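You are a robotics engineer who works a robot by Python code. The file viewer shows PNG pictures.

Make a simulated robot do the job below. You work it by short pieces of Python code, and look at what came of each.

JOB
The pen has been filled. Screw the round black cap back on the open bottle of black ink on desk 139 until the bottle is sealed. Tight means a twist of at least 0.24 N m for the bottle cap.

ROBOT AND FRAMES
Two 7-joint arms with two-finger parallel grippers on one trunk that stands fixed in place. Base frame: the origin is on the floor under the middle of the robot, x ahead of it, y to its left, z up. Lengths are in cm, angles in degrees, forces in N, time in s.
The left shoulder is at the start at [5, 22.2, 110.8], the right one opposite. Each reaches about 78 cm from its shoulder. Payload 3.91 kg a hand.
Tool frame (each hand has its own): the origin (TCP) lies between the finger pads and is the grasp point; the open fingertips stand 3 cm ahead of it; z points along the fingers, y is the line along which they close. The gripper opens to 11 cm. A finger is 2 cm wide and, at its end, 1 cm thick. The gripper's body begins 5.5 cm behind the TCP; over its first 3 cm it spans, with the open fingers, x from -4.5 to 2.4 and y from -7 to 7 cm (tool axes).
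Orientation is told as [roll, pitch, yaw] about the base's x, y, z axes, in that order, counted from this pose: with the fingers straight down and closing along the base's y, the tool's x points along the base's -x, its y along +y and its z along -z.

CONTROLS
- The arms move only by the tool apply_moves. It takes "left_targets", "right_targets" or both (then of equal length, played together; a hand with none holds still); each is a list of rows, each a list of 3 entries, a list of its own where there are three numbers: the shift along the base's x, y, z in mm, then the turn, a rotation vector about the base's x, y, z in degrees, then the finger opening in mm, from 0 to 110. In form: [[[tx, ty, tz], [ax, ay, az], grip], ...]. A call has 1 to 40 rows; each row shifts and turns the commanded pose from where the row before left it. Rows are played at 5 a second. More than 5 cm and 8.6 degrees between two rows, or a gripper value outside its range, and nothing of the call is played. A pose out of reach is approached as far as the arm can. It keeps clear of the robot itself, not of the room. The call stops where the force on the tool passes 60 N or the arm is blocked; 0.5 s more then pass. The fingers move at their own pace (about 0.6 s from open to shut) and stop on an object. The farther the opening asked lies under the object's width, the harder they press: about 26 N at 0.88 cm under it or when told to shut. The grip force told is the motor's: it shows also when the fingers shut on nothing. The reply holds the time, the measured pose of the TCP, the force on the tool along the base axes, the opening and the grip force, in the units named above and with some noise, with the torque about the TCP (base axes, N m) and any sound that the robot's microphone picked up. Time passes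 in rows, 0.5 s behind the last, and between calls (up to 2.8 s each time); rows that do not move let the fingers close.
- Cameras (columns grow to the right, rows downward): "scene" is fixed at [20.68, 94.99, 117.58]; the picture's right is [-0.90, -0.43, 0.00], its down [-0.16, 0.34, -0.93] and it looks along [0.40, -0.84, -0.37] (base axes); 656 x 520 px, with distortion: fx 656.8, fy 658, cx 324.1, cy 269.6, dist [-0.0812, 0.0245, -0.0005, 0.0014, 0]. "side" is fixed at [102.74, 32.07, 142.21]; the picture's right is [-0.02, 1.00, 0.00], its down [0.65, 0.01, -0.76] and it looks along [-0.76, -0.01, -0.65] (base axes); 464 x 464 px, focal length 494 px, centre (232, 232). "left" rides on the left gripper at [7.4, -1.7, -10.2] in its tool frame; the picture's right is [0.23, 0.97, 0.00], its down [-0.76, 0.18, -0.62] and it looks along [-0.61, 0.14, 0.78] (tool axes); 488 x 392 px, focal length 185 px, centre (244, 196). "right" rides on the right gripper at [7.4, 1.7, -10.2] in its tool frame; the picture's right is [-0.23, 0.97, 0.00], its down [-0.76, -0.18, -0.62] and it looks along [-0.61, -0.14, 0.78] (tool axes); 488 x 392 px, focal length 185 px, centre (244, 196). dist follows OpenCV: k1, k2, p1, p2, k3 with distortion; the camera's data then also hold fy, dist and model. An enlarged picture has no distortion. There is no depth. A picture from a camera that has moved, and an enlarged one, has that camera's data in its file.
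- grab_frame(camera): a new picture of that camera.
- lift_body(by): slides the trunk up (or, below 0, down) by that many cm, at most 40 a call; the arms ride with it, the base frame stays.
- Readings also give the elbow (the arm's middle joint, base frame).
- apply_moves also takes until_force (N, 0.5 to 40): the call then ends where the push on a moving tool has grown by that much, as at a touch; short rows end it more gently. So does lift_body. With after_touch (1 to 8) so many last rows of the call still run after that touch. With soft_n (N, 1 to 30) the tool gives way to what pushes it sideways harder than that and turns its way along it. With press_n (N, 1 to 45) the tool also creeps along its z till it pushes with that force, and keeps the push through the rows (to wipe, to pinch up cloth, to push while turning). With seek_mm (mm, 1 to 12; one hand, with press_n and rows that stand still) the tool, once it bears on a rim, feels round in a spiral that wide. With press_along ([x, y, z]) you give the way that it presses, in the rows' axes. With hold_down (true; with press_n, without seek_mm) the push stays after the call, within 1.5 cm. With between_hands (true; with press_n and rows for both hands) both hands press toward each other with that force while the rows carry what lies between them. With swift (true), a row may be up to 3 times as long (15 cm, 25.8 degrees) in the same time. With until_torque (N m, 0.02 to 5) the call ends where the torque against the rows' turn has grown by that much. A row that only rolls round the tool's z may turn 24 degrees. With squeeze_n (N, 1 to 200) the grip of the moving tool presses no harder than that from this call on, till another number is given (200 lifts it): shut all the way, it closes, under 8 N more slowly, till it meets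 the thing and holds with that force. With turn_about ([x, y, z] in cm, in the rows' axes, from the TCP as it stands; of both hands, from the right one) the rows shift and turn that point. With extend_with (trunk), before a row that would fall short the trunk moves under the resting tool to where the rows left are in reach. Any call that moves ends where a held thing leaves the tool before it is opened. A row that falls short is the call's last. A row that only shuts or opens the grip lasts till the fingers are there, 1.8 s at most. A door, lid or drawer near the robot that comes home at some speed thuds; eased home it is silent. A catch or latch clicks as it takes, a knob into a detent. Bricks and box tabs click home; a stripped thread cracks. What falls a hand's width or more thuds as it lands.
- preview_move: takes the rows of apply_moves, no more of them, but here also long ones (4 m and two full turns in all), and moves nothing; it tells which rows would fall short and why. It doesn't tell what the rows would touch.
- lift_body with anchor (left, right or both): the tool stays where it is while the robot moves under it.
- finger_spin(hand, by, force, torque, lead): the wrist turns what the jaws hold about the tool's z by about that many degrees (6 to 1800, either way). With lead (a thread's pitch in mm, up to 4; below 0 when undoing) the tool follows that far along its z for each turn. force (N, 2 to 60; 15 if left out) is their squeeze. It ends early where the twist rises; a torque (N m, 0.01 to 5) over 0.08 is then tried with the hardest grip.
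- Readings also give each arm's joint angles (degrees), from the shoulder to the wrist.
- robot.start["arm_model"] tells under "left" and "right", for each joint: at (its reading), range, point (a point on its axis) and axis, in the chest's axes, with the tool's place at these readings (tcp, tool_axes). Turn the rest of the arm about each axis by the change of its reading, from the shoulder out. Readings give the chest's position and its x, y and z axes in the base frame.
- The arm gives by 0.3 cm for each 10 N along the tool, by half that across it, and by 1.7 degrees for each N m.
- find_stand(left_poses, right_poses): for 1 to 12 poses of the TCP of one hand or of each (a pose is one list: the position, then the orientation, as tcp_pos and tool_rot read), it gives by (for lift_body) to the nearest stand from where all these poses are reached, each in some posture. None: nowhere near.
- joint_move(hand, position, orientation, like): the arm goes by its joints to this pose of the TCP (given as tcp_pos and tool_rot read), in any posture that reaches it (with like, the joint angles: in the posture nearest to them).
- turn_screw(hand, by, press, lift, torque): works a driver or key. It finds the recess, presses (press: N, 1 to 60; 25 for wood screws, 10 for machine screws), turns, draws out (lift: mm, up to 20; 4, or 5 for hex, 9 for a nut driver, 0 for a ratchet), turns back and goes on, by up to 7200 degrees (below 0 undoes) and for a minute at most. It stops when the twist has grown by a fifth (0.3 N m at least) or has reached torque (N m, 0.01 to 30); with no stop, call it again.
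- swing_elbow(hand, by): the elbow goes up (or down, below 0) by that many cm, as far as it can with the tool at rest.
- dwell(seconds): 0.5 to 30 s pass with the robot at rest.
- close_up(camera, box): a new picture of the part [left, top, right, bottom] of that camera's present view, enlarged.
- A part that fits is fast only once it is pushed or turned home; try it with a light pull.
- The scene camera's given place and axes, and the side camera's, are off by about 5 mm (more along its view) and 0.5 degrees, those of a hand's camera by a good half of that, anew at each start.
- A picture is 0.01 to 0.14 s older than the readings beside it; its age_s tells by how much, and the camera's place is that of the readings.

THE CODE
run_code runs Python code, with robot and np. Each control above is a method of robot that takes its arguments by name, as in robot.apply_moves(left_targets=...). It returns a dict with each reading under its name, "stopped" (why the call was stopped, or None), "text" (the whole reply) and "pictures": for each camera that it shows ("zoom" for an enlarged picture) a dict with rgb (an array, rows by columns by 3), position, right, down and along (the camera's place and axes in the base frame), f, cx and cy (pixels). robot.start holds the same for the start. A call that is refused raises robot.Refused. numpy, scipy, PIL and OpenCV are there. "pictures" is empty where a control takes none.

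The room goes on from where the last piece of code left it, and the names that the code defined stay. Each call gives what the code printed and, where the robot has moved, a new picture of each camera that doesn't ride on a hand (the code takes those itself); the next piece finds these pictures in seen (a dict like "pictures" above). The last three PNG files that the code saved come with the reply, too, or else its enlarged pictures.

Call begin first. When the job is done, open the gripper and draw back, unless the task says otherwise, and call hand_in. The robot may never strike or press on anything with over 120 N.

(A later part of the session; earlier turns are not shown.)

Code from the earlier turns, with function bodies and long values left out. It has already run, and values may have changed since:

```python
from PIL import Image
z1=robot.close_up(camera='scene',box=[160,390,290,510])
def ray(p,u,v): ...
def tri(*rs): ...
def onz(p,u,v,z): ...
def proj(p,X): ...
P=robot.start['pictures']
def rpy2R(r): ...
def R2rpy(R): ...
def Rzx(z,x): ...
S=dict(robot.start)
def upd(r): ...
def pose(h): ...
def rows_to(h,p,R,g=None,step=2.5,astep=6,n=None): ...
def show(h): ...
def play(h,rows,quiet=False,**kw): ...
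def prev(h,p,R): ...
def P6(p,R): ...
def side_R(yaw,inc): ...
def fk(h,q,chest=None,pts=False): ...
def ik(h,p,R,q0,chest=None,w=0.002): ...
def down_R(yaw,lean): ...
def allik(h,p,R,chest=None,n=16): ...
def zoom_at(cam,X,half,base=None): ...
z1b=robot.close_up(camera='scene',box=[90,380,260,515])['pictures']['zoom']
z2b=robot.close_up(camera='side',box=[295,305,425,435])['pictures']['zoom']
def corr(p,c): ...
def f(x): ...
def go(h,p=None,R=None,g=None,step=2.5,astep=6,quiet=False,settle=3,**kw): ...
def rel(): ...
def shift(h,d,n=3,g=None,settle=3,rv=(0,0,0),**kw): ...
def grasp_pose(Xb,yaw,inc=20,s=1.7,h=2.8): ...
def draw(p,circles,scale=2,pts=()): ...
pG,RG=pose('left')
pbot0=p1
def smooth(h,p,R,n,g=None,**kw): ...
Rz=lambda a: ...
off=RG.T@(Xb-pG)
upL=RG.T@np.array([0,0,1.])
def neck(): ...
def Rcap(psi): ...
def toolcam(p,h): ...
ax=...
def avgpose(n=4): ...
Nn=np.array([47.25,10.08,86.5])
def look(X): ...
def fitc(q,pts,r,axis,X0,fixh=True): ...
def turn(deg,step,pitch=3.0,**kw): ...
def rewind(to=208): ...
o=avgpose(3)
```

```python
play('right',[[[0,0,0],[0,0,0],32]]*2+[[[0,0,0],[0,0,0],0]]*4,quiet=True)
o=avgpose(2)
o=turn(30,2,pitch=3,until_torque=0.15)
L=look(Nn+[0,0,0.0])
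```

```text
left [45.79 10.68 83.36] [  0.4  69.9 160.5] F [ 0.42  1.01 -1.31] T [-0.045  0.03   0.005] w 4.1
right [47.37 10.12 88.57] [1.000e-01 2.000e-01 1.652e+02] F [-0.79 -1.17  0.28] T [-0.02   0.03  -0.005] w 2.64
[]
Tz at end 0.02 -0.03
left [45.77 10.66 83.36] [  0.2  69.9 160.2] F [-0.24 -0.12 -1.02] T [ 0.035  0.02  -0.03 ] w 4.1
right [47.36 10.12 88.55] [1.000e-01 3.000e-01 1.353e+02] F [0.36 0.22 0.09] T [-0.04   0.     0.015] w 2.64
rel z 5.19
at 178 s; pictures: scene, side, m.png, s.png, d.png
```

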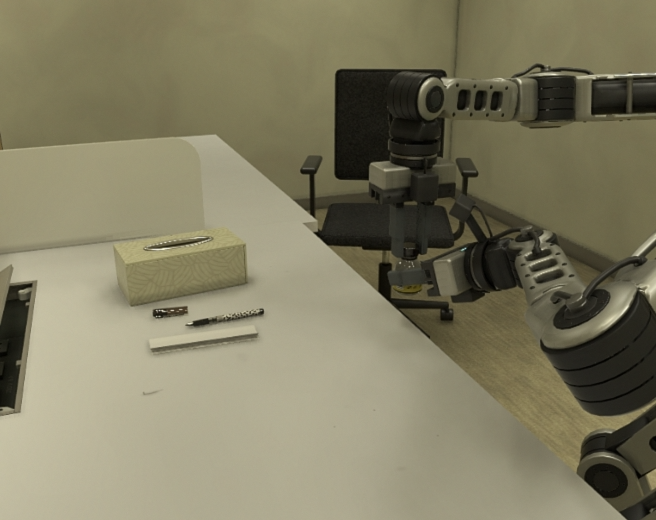

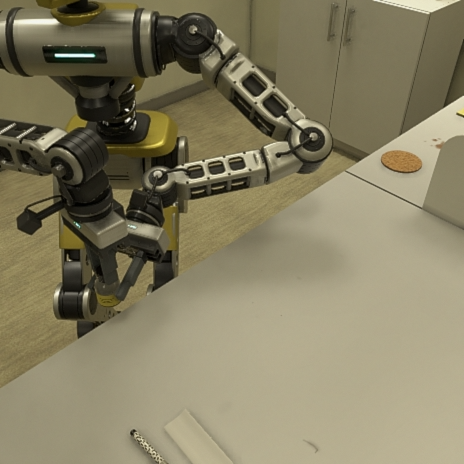

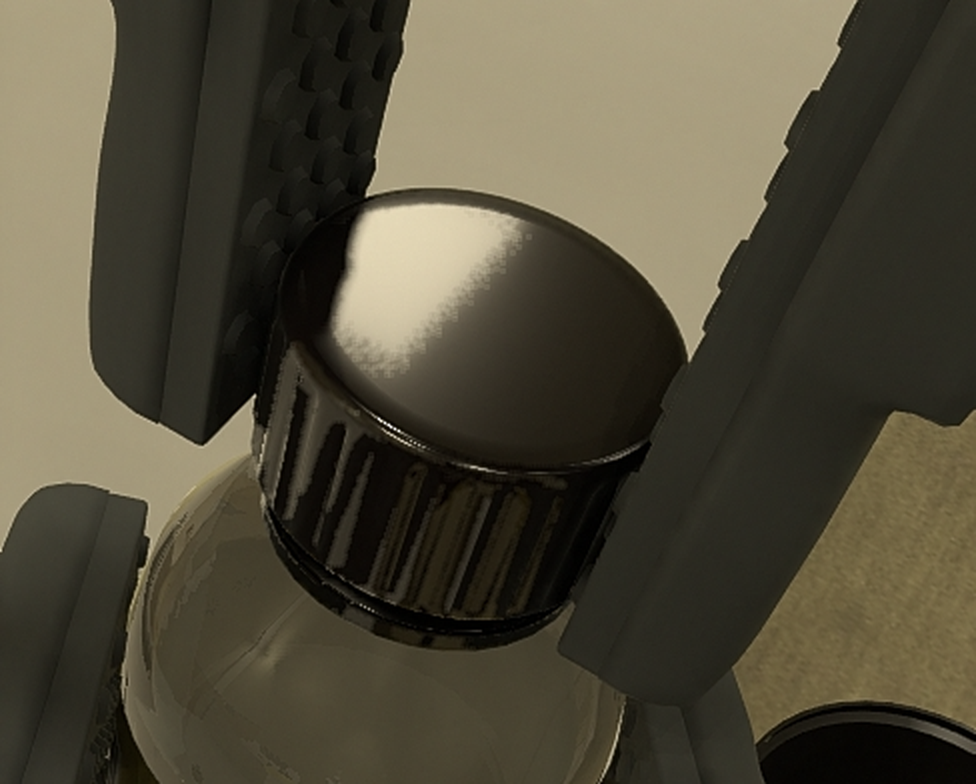

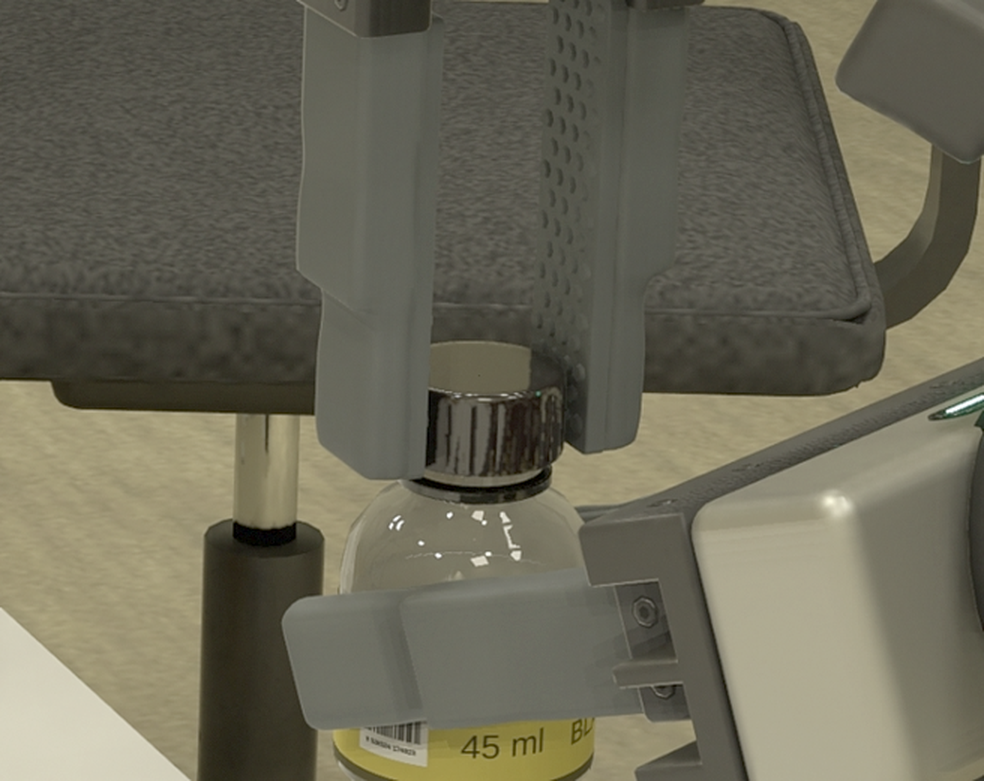

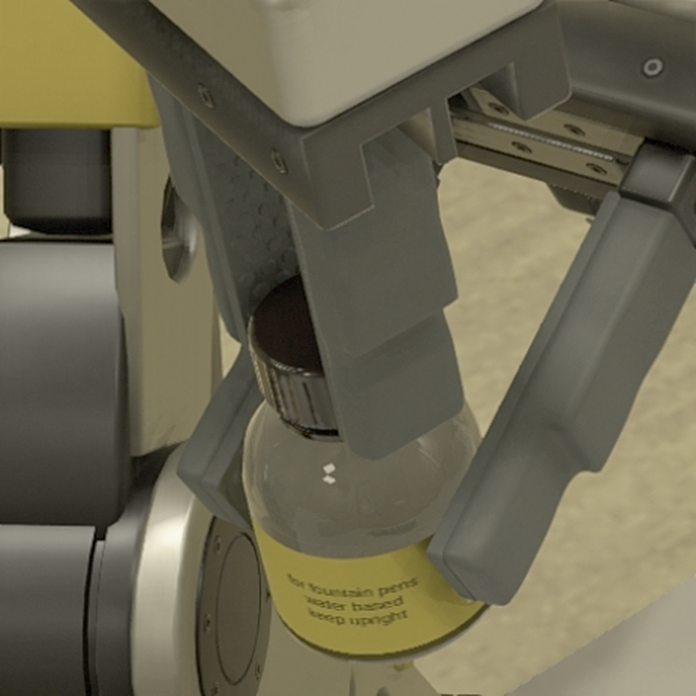

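```python
o=turn(72,2,pitch=3,until_torque=0.15)
L=look(Nn+[0,0,0.0])
```

```text
[]
Tz at end 0.02 -0.04
left [45.74 10.65 83.38] [ -0.6  69.9 159.4] F [-1.32 -1.42 -0.34] T [ 0.13  -0.095 -0.06 ] w 4.1
right [47.29 10.08 88.63] [ 0.1  0.  63.2] F [1.53 1.32 0.1 ] T [-0.055 -0.02   0.02 ] w 2.64
rel z 5.255
at 187 s; pictures: scene, side, m.png, s.png, d.png
```

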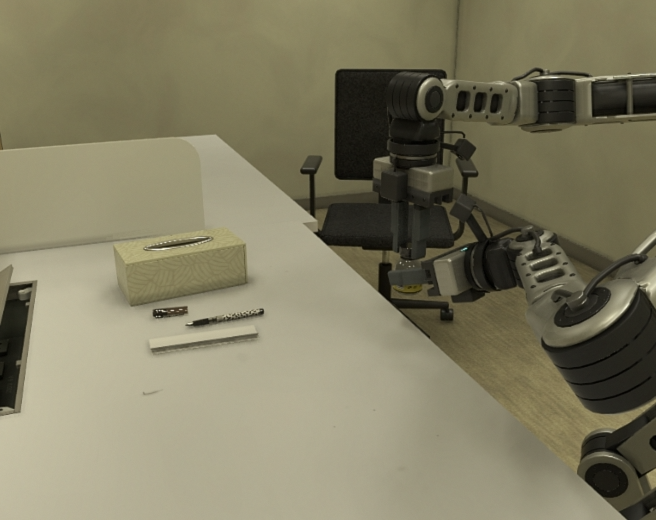

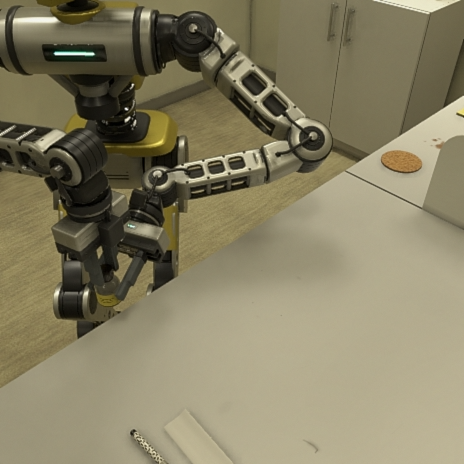

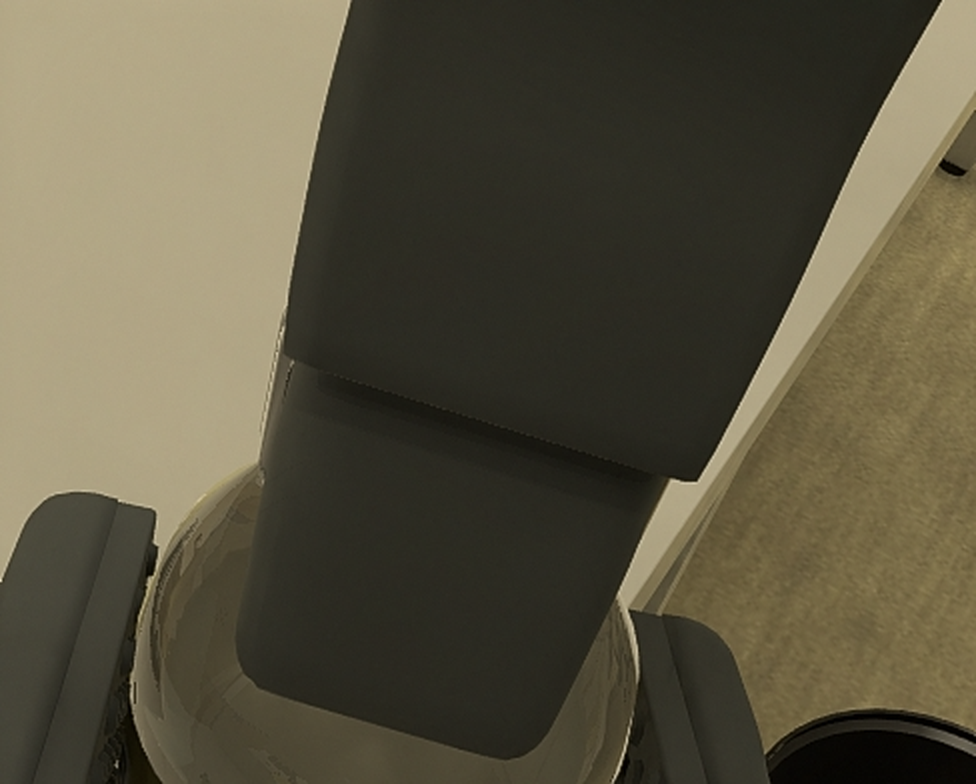

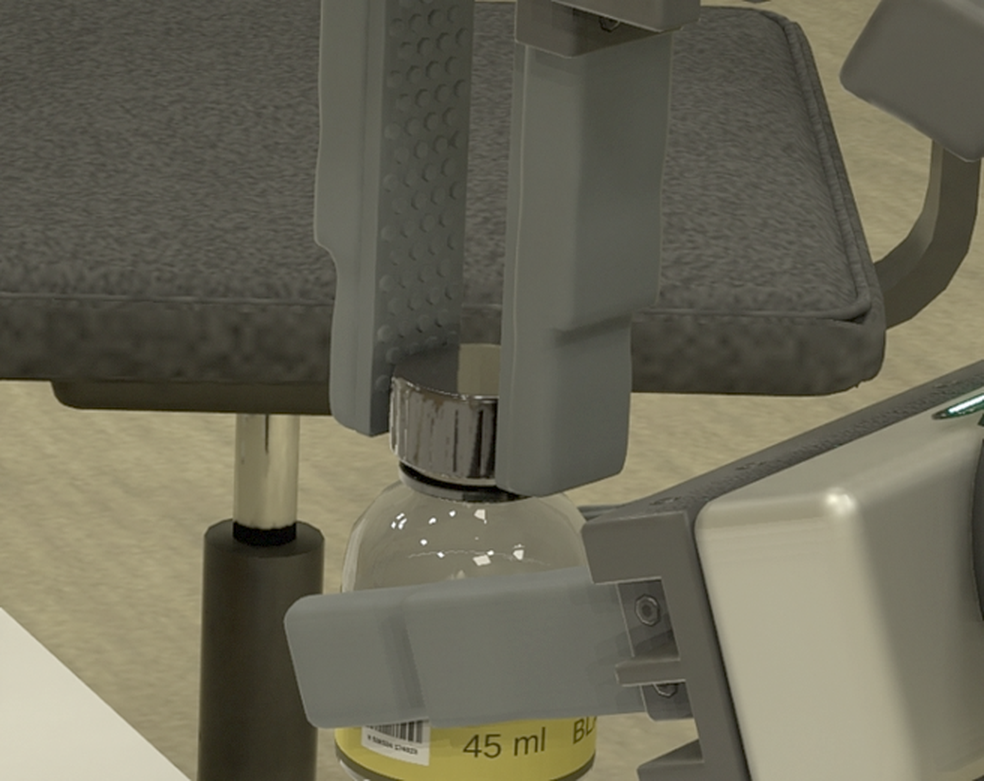

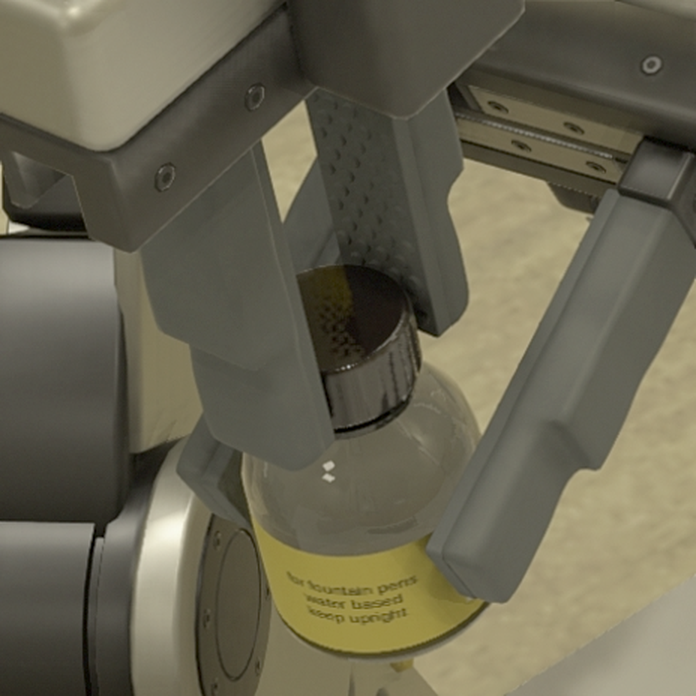

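```python
rewind(200)
play('right',[[[0,0,-0.5],[0,0,0],32]]*2+[[[0,0,0],[0,0,0],0]]*4,quiet=True)
o=avgpose(2)
o=turn(72,2,pitch=3,until_torque=0.15)
L=look(Nn+[0,0,0.0])
```

```text
right pos [47.28, 10.09, 88.68] rot [0.0, 0.4, -160.1] F [-0.2, 0.0, 0.8] T [0.03, 0.03, -0.02] w 4.16 ff 0.1 q [86.5, -9.1, -82.9, 58.3, 82.6, -94.4, -133.0] elb [33.93, -15.59, 105.48]
left [45.78 10.67 83.36] [  0.3  69.9 160.3] F [ 0.16  0.31 -1.51] T [0.01  0.005 0.01 ] w 4.1
right [47.28 10.05 88.6 ] [   0.     0.4 -160.1] F [ 0.14 -0.1   0.24] T [ 0.015  0.03  -0.025] w 2.65
STOPPED stopped in row 11 (right hand): the torque grew by the amount asked; the commanded pose is now the measured one
['stopped in row 11 (right hand): the torque grew by the amount asked; the commanded pose is now the measured one']
Tz at end -0.06 0.03
left [45.76 10.7  83.24] [  0.4  69.8 160.1] F [-0.34 -0.1  -1.07] T [-0.01  0.01  0.02] w 4.1
right [47.25 10.13 88.56] [ 1.000e-01  4.000e-01 -1.798e+02] F [-0.08  0.    0.06] T [ 0.     0.02  -0.025] w 2.65
rel z 5.325
at 198 s; pictures: scene, side, m.png, s.png, d.png
```

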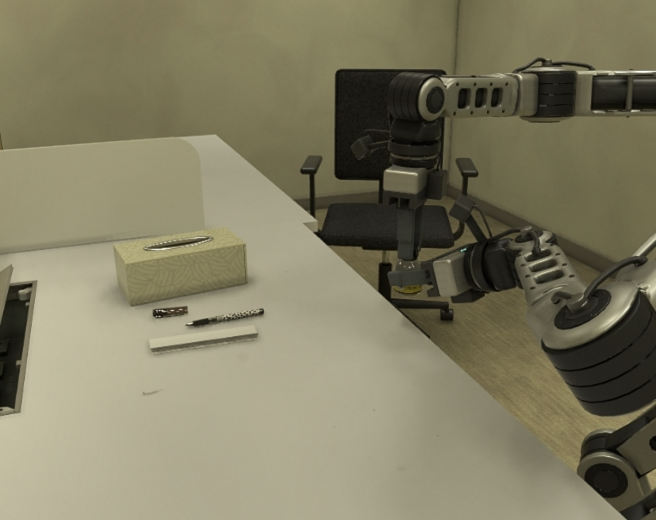

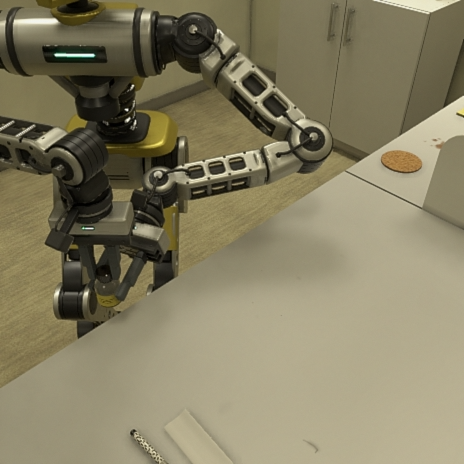

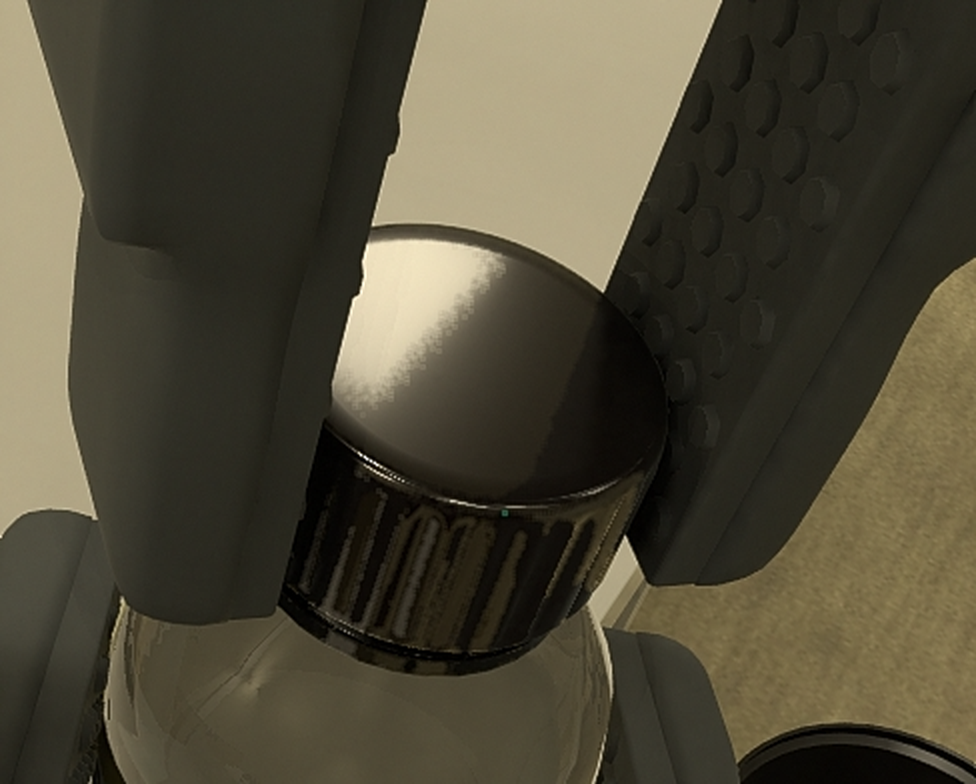

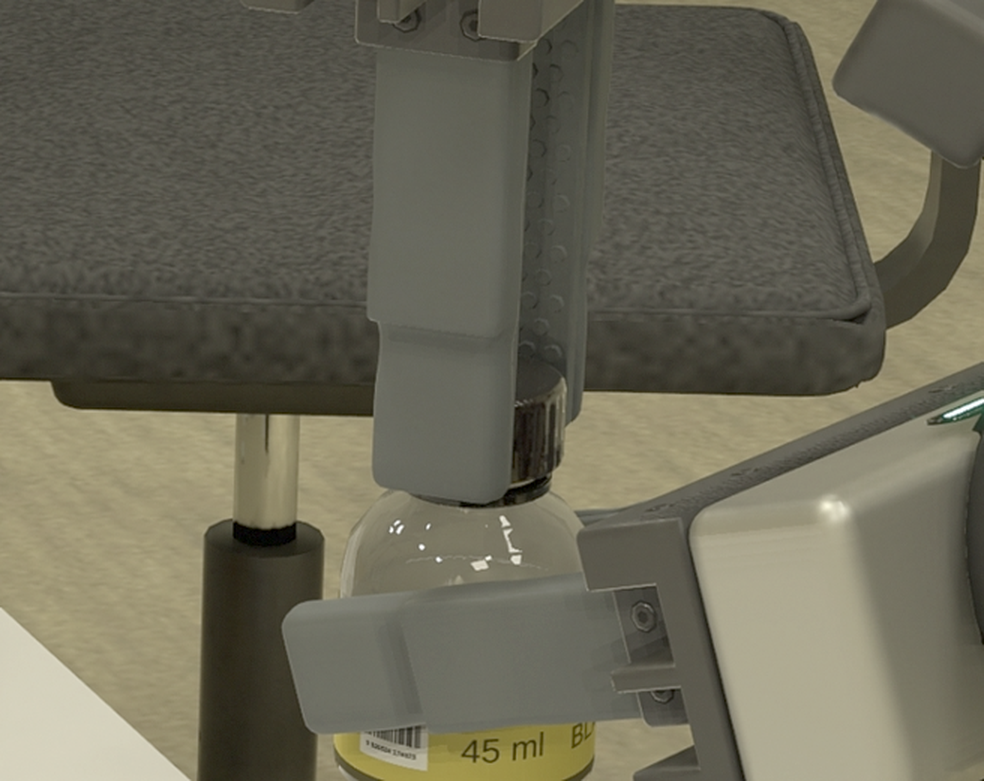

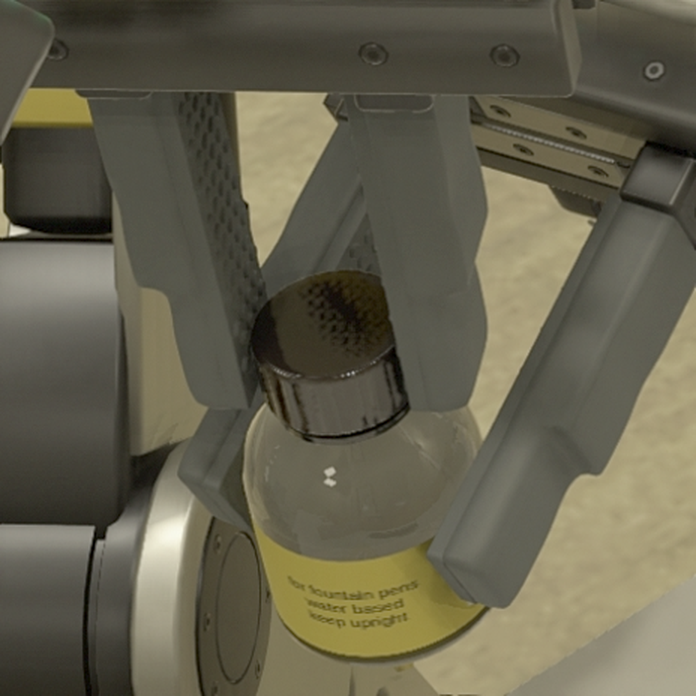

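```python
def twist(n=2):
    a=[];b=[]
    for _ in range(n):
        r=upd(robot.dwell(seconds=0.5));a.append(r['right_torque'][2]);b.append(-r['left_torque'][2])
    return np.mean(a),np.mean(b)
for i in range(14):
    r=play('right',[[[0,0,0],list(map(float,-ax*0.6)),0]],quiet=True)
    t0=(r['right_torque'][2],-r['left_torque'][2])
    a,b=twist(2)
    ex=[l for l in r['text'].split('\n') if not l.startswith(('left','right','chest','trunk','t:'))]
    print(i,S['right_tool_rot'][2],t0,round(a,3),round(b,3),S['right_force'],S['right_grip_width'],ex)
    if np.mean([a,b,t0[0]])>0.285 or r['stopped']:break
o=avgpose(4)
```

```text
0 179.9 (0.1, 0.09) 0.075 0.075 [0.2, -0.6, -0.6] 2.65 []
1 179.7 (0.09, 0.14) 0.15 0.135 [0.3, -0.3, 0.8] 2.65 []
2 179.1 (0.18, 0.14) 0.18 0.19 [0.0, -0.2, -0.3] 2.65 []
3 178.4 (0.19, 0.2) 0.19 0.215 [0.1, -0.2, 0.4] 2.65 []
4 177.7 (0.21, 0.2) 0.205 0.185 [-1.0, 0.2, 0.2] 2.65 []
5 177.2 (0.2, 0.19) 0.21 0.235 [0.6, 0.3, 0.4] 2.65 []
6 176.9 (0.22, 0.19) 0.225 0.175 [0.2, 0.2, -0.2] 2.65 []
7 176.1 (0.22, 0.24) 0.235 0.195 [-0.6, 0.7, -0.4] 2.65 []
8 175.5 (0.22, 0.21) 0.225 0.225 [0.4, -0.2, 0.2] 2.65 []
9 175.0 (0.26, 0.26) 0.245 0.245 [0.2, -0.4, 0.3] 2.65 []
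10 174.4 (0.25, 0.24) 0.235 0.265 [-0.3, 0.3, 0.1] 2.65 []
11 173.8 (0.27, 0.25) 0.27 0.25 [0.4, -0.1, 0.0] 2.65 []
12 173.3 (0.26, 0.26) 0.26 0.295 [-0.4, -0.2, 0.0] 2.65 []
13 172.8 (0.26, 0.26) 0.255 0.285 [-0.7, 0.1, 0.5] 2.65 []
left [45.75 10.67 83.23] [  0.4  69.8 160. ] F [-0.01  0.33 -1.1 ] T [ 0.012  0.025 -0.258] w 4.1
right [47.24 10.11 88.55] [3.000e-01 1.000e-01 1.728e+02] F [-0.03 -0.15  0.04] T [-0.    -0.012  0.26 ] w 2.65
at 219 s; pictures: scene, side
```

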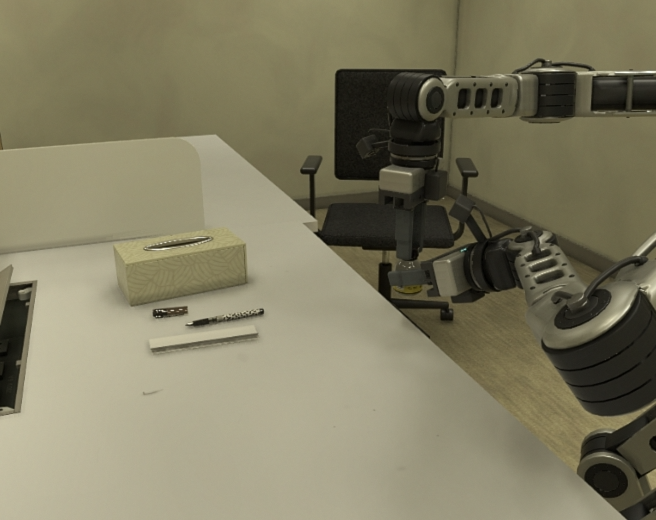

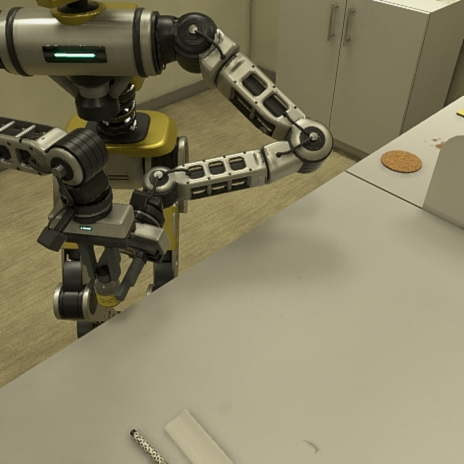

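```python
for i in range(8):
    r=play('right',[[[0,0,0],list(map(float,-ax*0.9)),0]],quiet=True)
    a,b=twist(3)
    ex=[l for l in r['text'].split('\n') if not l.startswith(('left','right','chest','trunk','t:'))]
    print(i,S['right_tool_rot'][2],round(a,3),round(b,3),S['right_force'],S['right_grip_width'],ex)
    if np.mean([a,b])>0.315 or r['stopped']:break
o=avgpose(5)
```

```text
0 171.8 0.31 0.287 [0.7, -0.4, 1.2] 2.65 []
1 170.8 0.3 0.293 [-0.1, -0.2, 0.6] 2.65 []
2 169.9 0.317 0.343 [0.0, 0.5, 1.0] 2.65 []
left [45.75 10.67 83.23] [  0.4  69.8 159.9] F [ 0.04  0.06 -1.11] T [-0.     0.018 -0.332] w 4.1
right [47.23 10.1  88.54] [  0.3   0.2 169.8] F [ 0.12 -0.01  0.06] T [0.002 0.012 0.322] w 2.65
at 227 s; pictures: scene, side
```

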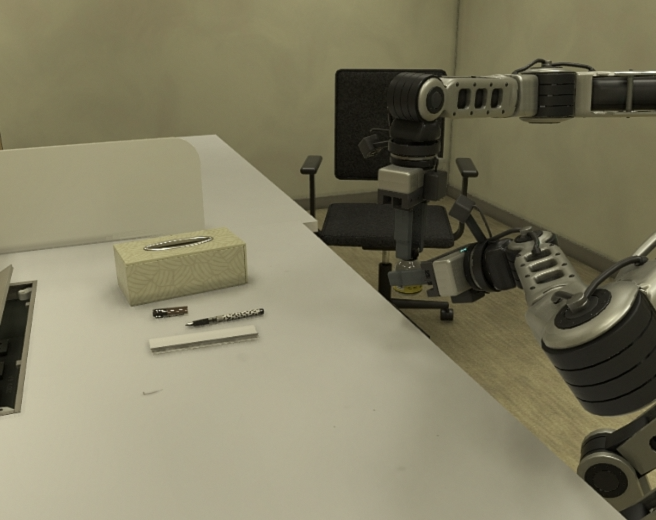

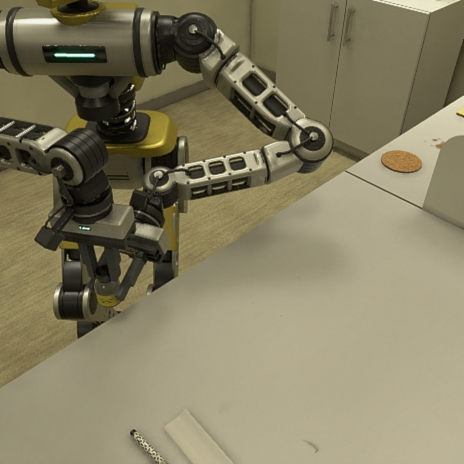

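```python
r=play('right',[[[0,0,0],[0,0,0],46]]*4);print([l for l in r['text'].split('\n') if not l.startswith(('left','right','chest','trunk','t:'))])
shift('right',[0,0,8],n=6,until_force=5)
go('right',[42,-8,101],rpy2R([0,0,100]),g=46)
o=avgpose(2)
L=look(Nn+[0,0,-0.5])
p1=zoom_at('left',o['left'][0]+o['left'][1]@(off+3.5*upL),75)
Image.fromarray(np.hstack([pbot0['rgb'],p1['rgb']])).resize((1952,784),Image.LANCZOS).save('m.png')
```

```text
right pos [47.24, 10.1, 88.54] rot [0.3, 0.2, 169.3] F [0.4, -1.0, -0.3] T [-0.02, 0.0, -0.01] w 4.54 ff 0.1 q [86.5, -9.4, -83.9, 57.7, 83.2, -94.0, -102.7] elb [33.9, -15.42, 106.06]
[]
right pos [47.15, 10.22, 96.55] rot [0.3, 0.2, 169.3] F [0.2, -0.1, 0.2] T [-0.02, -0.02, 0.02] w 4.54 ff 0.1 q [94.2, -11.0, -77.9, 54.7, 86.5, -101.8, -103.6] elb [33.46, -14.6, 110.01]
right pos [42.1, -8.16, 101.04] rot [0.0, 0.2, 100.2] F [0.5, -1.1, 0.3] T [-0.02, 0.0, 0.02] w 4.54 ff 0.0 q [104.6, 27.3, -83.0, 96.6, 104.7, -102.1, -28.6] elb [31.21, -34.16, 113.81]
left [45.76 10.67 83.23] [  0.4  69.8 160.5] F [ 0.02  0.07 -1.08] T [0.    0.03  0.005] w 4.1
right [ 42.11  -8.14 101.02] [  0.    0.3 100.2] F [ 0.02 -0.08 -0.04] T [0.005 0.    0.   ] w 4.54
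at 237 s; pictures: scene, side, s.png, d.png, m.png
```

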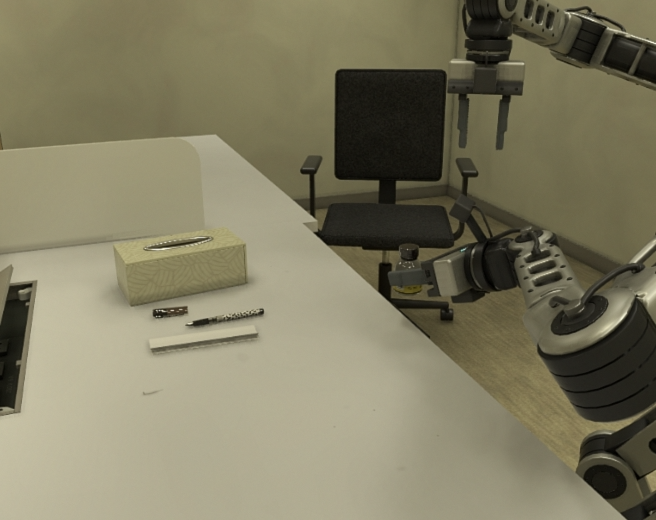

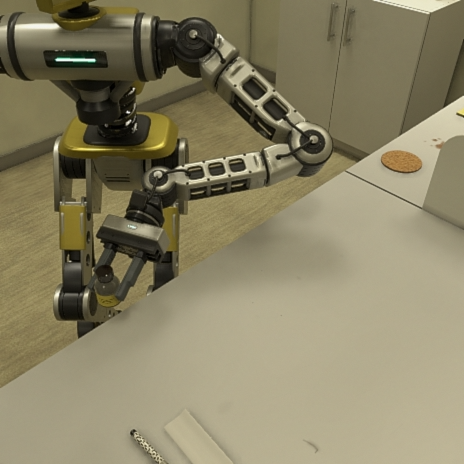

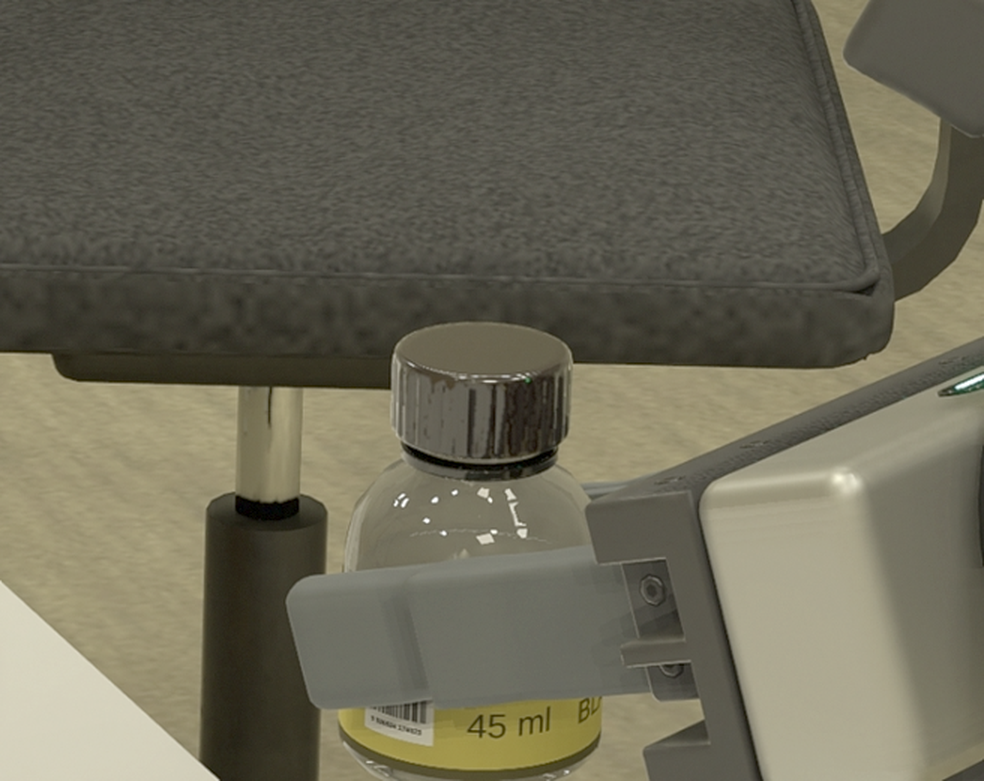

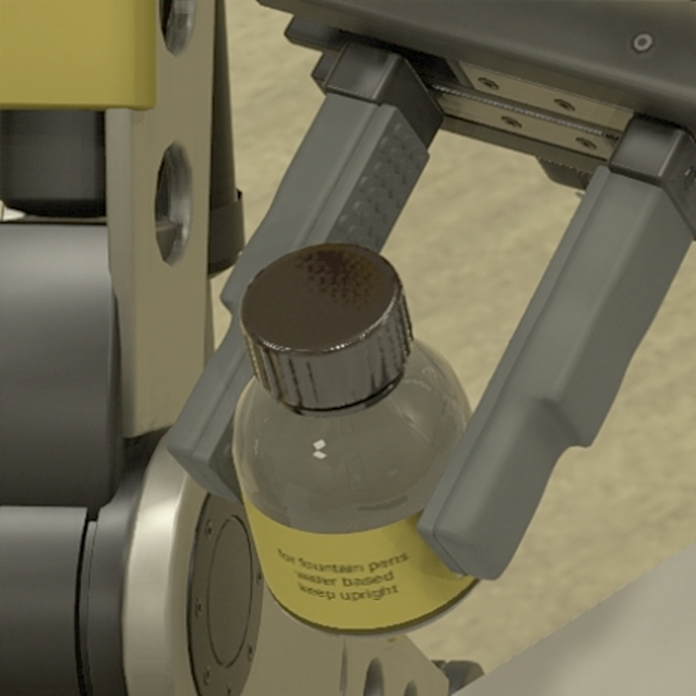

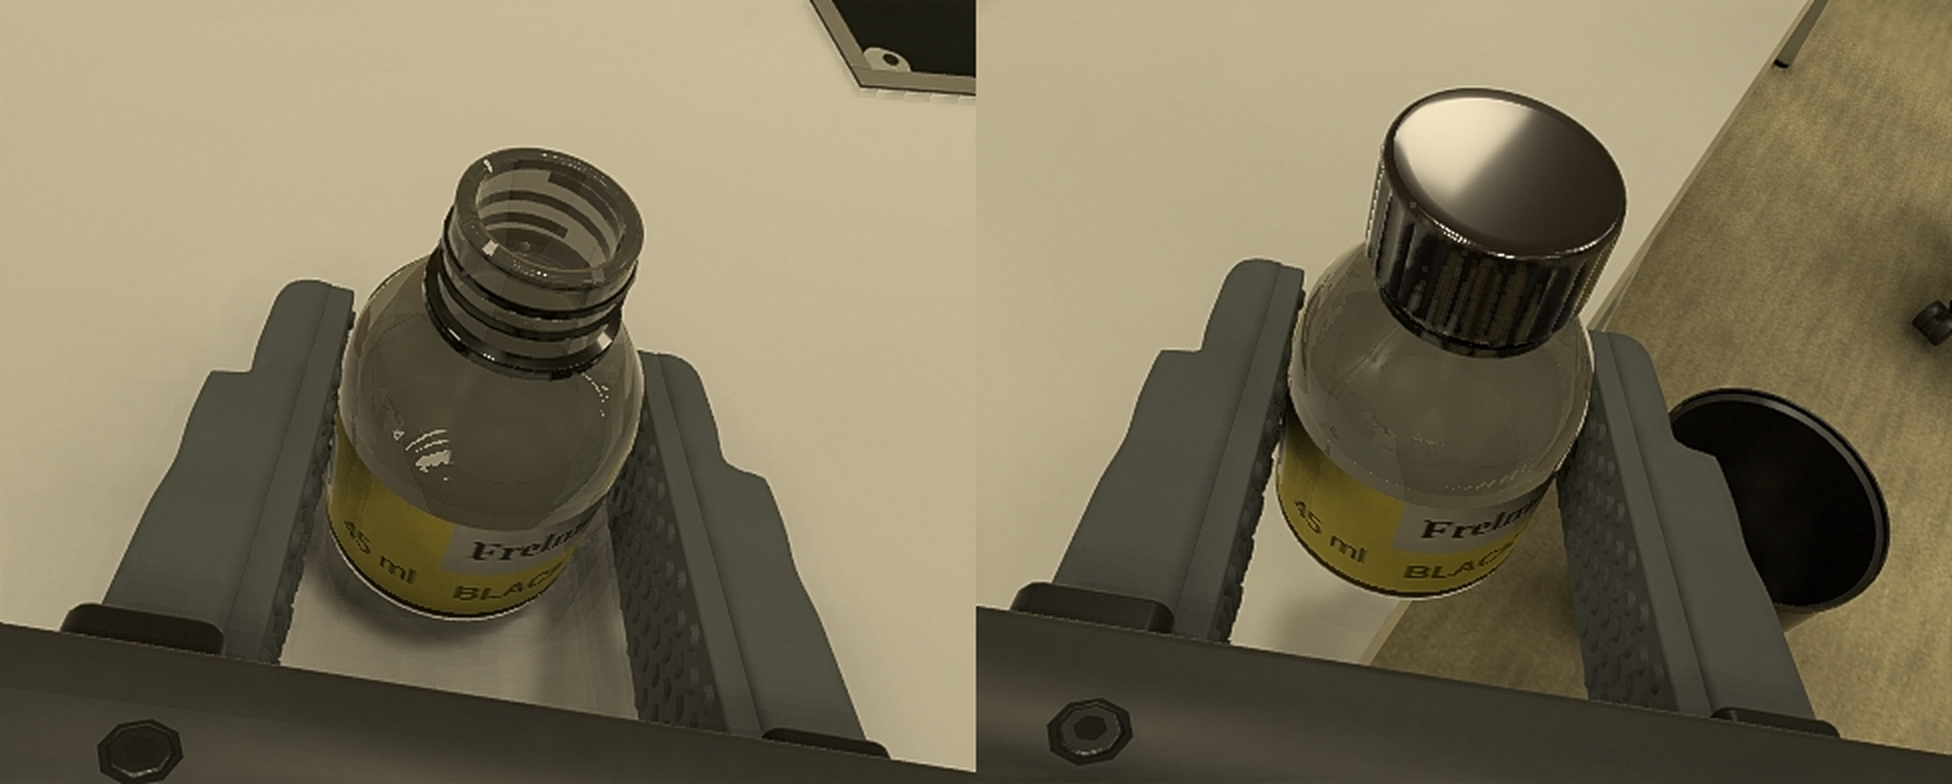

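```python
old=np.mean([onz(P['side'],376,326,81),onz(a0:=z1['pictures']['zoom'],253,170,81)],0)
new=np.mean([onz(z2b,346,251,81),onz(z1b,160,108,81)],0);print(old,new,new-old)
cur=np.array([61.85,53.05,75.]);T=cur-0.5*(new-old);T[2]=75;print(T)
offL=off.copy();offL[1]=0
pT=T-RG@offL;print(pT)
r=smooth('left',pT+[0,0,4],RG,30)
upd(robot.dwell(seconds=0.5))
r=smooth('left',pT+[0,0,0.8],RG,7,until_force=4)
o=avgpose(2)
Image.fromarray(zoom_at('scene',T+[-1,0.7,2],55)['rgb']).save('s.png')
```

```text
[52.60135846 53.61854346 81.        ] [61.52463032 54.04836225 81.        ] [8.92327187 0.42981879 0.        ]
[57.38836407 52.83509061 75.        ]
[56.14198644 52.1464131  78.49005344]
left pos [56.02, 52.26, 82.57] rot [-0.6, 69.8, -152.1] F [0.1, 0.3, -1.0] T [0.03, 0.01, 0.01] w 4.1 ff 24.9 q [46.6, 70.5, -67.8, 87.9, -4.5, -42.7, -82.9] elb [14.1, 49.74, 99.29]
left pos [56.16, 52.05, 79.28] rot [0.4, 70.2, -150.8] F [-0.1, 0.3, -0.8] T [0.02, 0.01, 0.01] w 4.1 ff 25.1 q [43.4, 66.9, -67.7, 83.4, -10.7, -41.7, -77.3] elb [14.99, 48.65, 97.66]
left [56.16 52.05 79.31] [   0.4   70.2 -150.8] F [ 0.27 -0.08 -0.86] T [-0.01   0.025 -0.015] w 4.1
right [ 42.12  -8.13 101.02] [  0.    0.3 100.2] F [-0.11 -0.26  0.01] T [ 0.005 -0.01  -0.01 ] w 4.54
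at 247 s; pictures: scene, side, s.png
```

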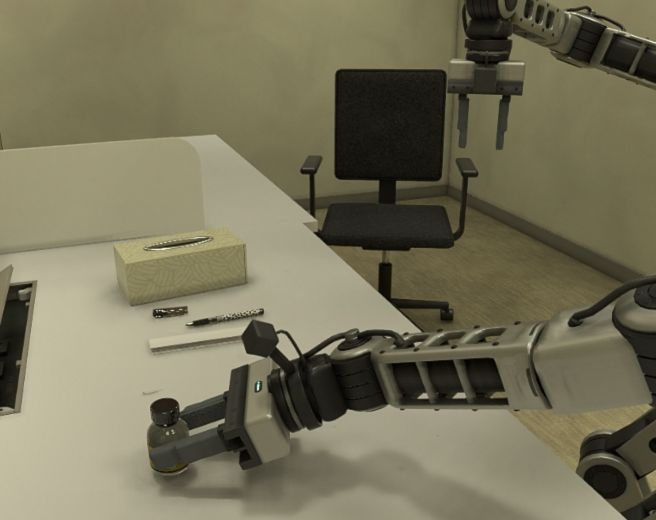

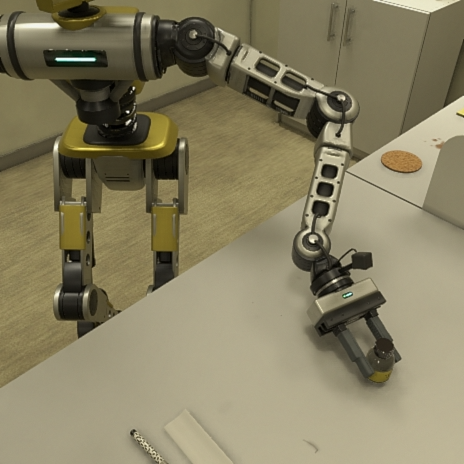

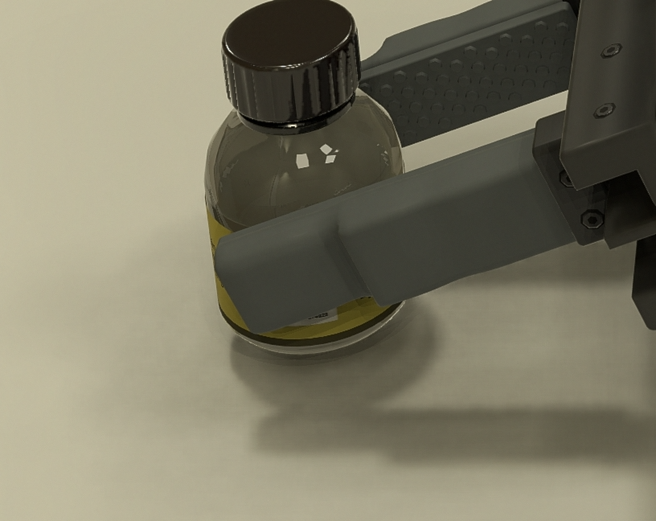

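```python
r=play('left',[[[0,0,-0.6],[0,0,0],0]]*22,until_force=2.5)
o=avgpose(2)
if r['stopped'] and o['left'][0][2]<78.7:
    play('left',[[[0,0,0],[0,0,0],46]]*3+[[[0,0,0],[0,0,0],75]]*3)
Image.fromarray(zoom_at('scene',T+[-1,0.7,3],55)['rgb']).save('s.png')
```

```text
STOPPED stopped in row 19 (left hand): the force on the tool changed by as much as was asked; the commanded pose now lies on the row's line, as far along as the tool got
left pos [56.29, 52.04, 78.26] rot [0.4, 70.2, -151.0] F [0.4, 0.0, 0.0] T [0.05, 0.04, -0.01] w 4.1 ff 24.8 q [42.5, 65.9, -67.7, 82.0, -12.5, -41.2, -75.9] elb [14.8, 48.68, 96.94]
left [56.29 52.04 78.26] [   0.4   70.1 -151. ] F [0.21 0.06 0.08] T [-0.015  0.035  0.01 ] w 4.1
right [ 42.11  -8.14 101.03] [  0.    0.3 100.2] F [-0.11  0.02 -0.18] T [-0.005  0.    -0.02 ] w 4.54
left pos [56.29, 52.04, 78.26] rot [0.4, 70.1, -151.0] F [-0.4, -0.3, 0.2] T [-0.01, 0.02, -0.01] w 7.51 ff 0.0 q [42.5, 65.9, -67.7, 82.0, -12.4, -41.3, -75.9] elb [14.8, 48.68, 96.94]
at 254 s; pictures: scene, side, s.png
```

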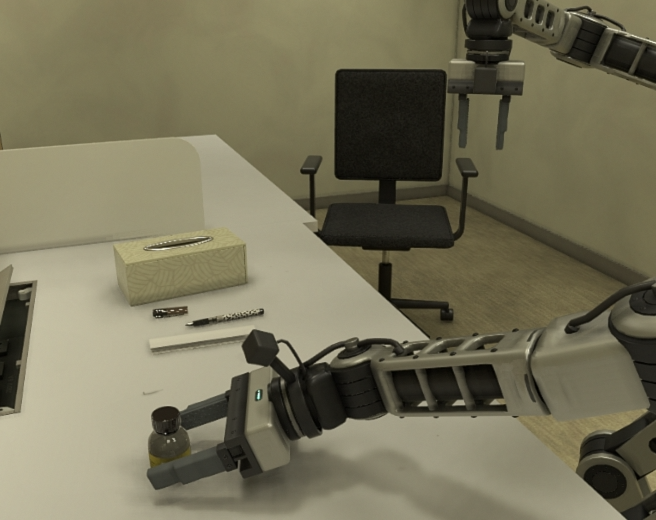

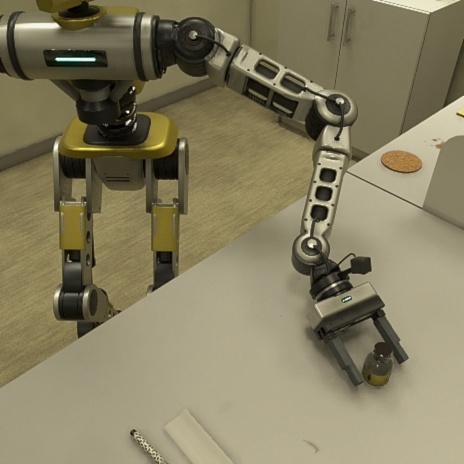

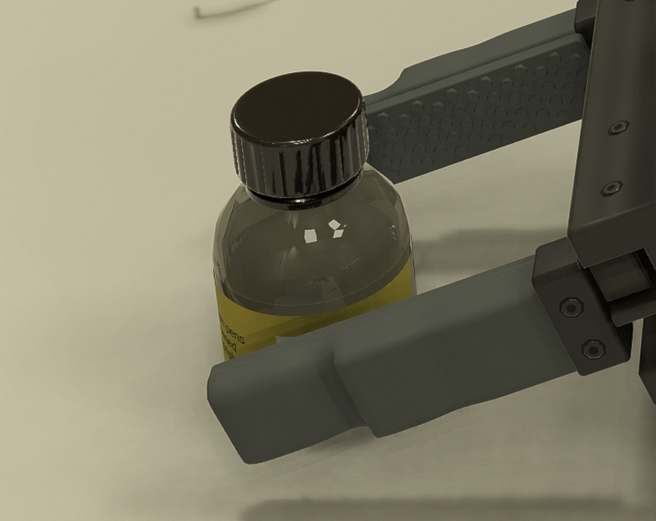

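```python
shift('left',-7*RG[:,2],n=7,settle=1,until_force=4)
go('left',[48,42,98],RG,g=110,step=2)
play('right',[[[0,0,0],[0,0,0],110]]*3)
r=upd(robot.dwell(seconds=2));print([l for l in r['text'].split('\n') if not l.startswith(('left','right','chest','trunk','t:'))])
f1=robot.close_up(camera='scene',box=[100,385,260,512])['pictures']['zoom']
f2=robot.close_up(camera='side',box=[320,310,430,420])['pictures']['zoom']
```

```text
left pos [50.32, 48.79, 80.67] rot [0.4, 70.1, -151.1] F [-0.7, 0.2, 0.4] T [-0.02, 0.0, -0.01] w 7.51 ff 0.1 q [37.6, 76.2, -67.6, 102.5, -12.3, -52.4, -72.8] elb [11.0, 50.76, 100.03]
left pos [48.33, 42.09, 98.19] rot [0.1, 70.2, -150.7] F [0.8, 0.5, 0.1] T [0.02, 0.01, -0.02] w 10.98 ff 0.1 q [52.8, 82.1, -55.0, 126.6, 16.0, -73.8, -97.4] elb [10.54, 51.5, 104.05]
right pos [42.11, -8.14, 101.03] rot [0.0, 0.3, 100.2] F [0.1, -0.6, 0.4] T [-0.02, -0.05, 0.0] w 10.97 ff 0.0 q [104.5, 27.3, -83.0, 96.6, 104.6, -102.0, -28.6] elb [31.33, -34.18, 113.63]
[]
at 263 s; pictures: scene, side, 436_zoom.png, 437_zoom.png
```

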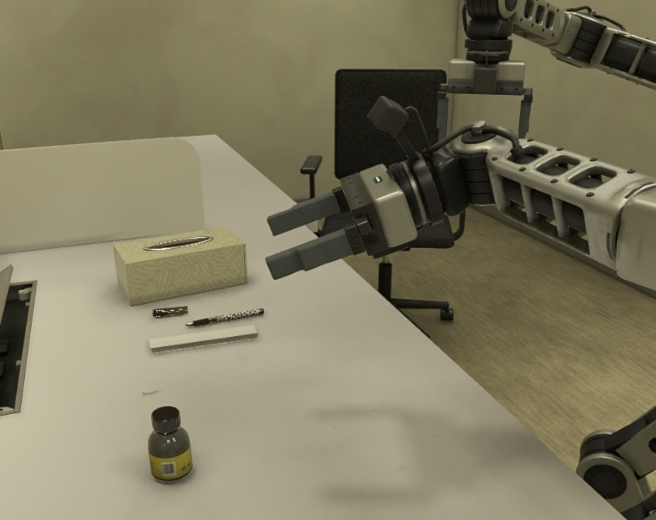

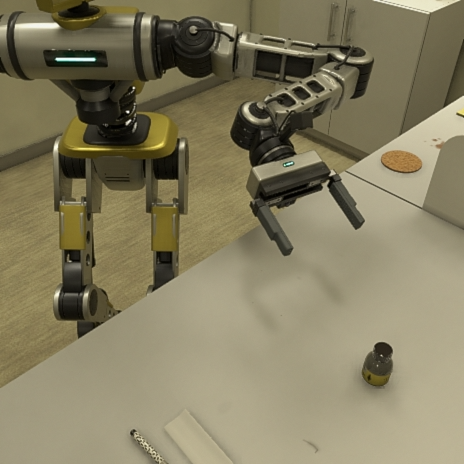

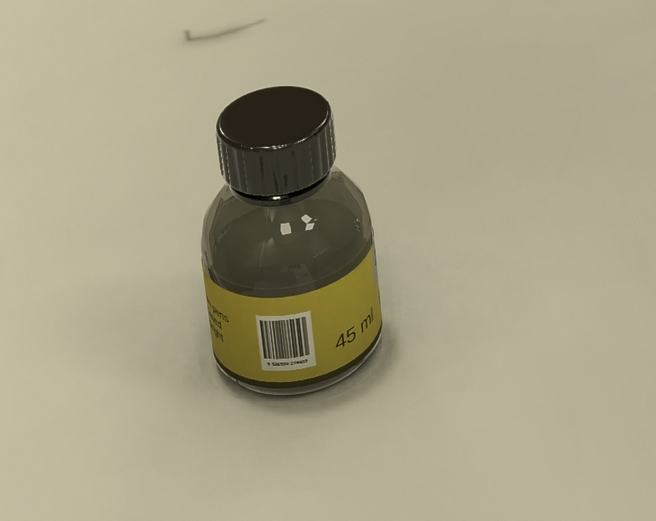

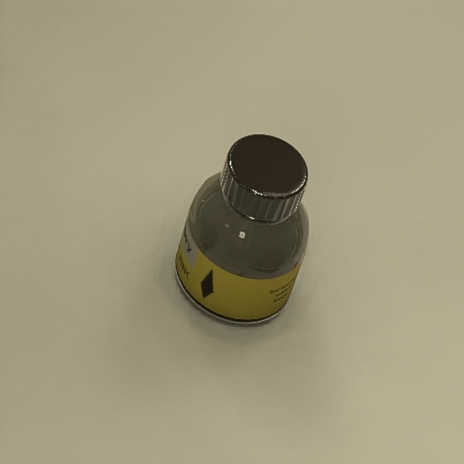

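Request:
hand_in()

```text
Handed in.
```

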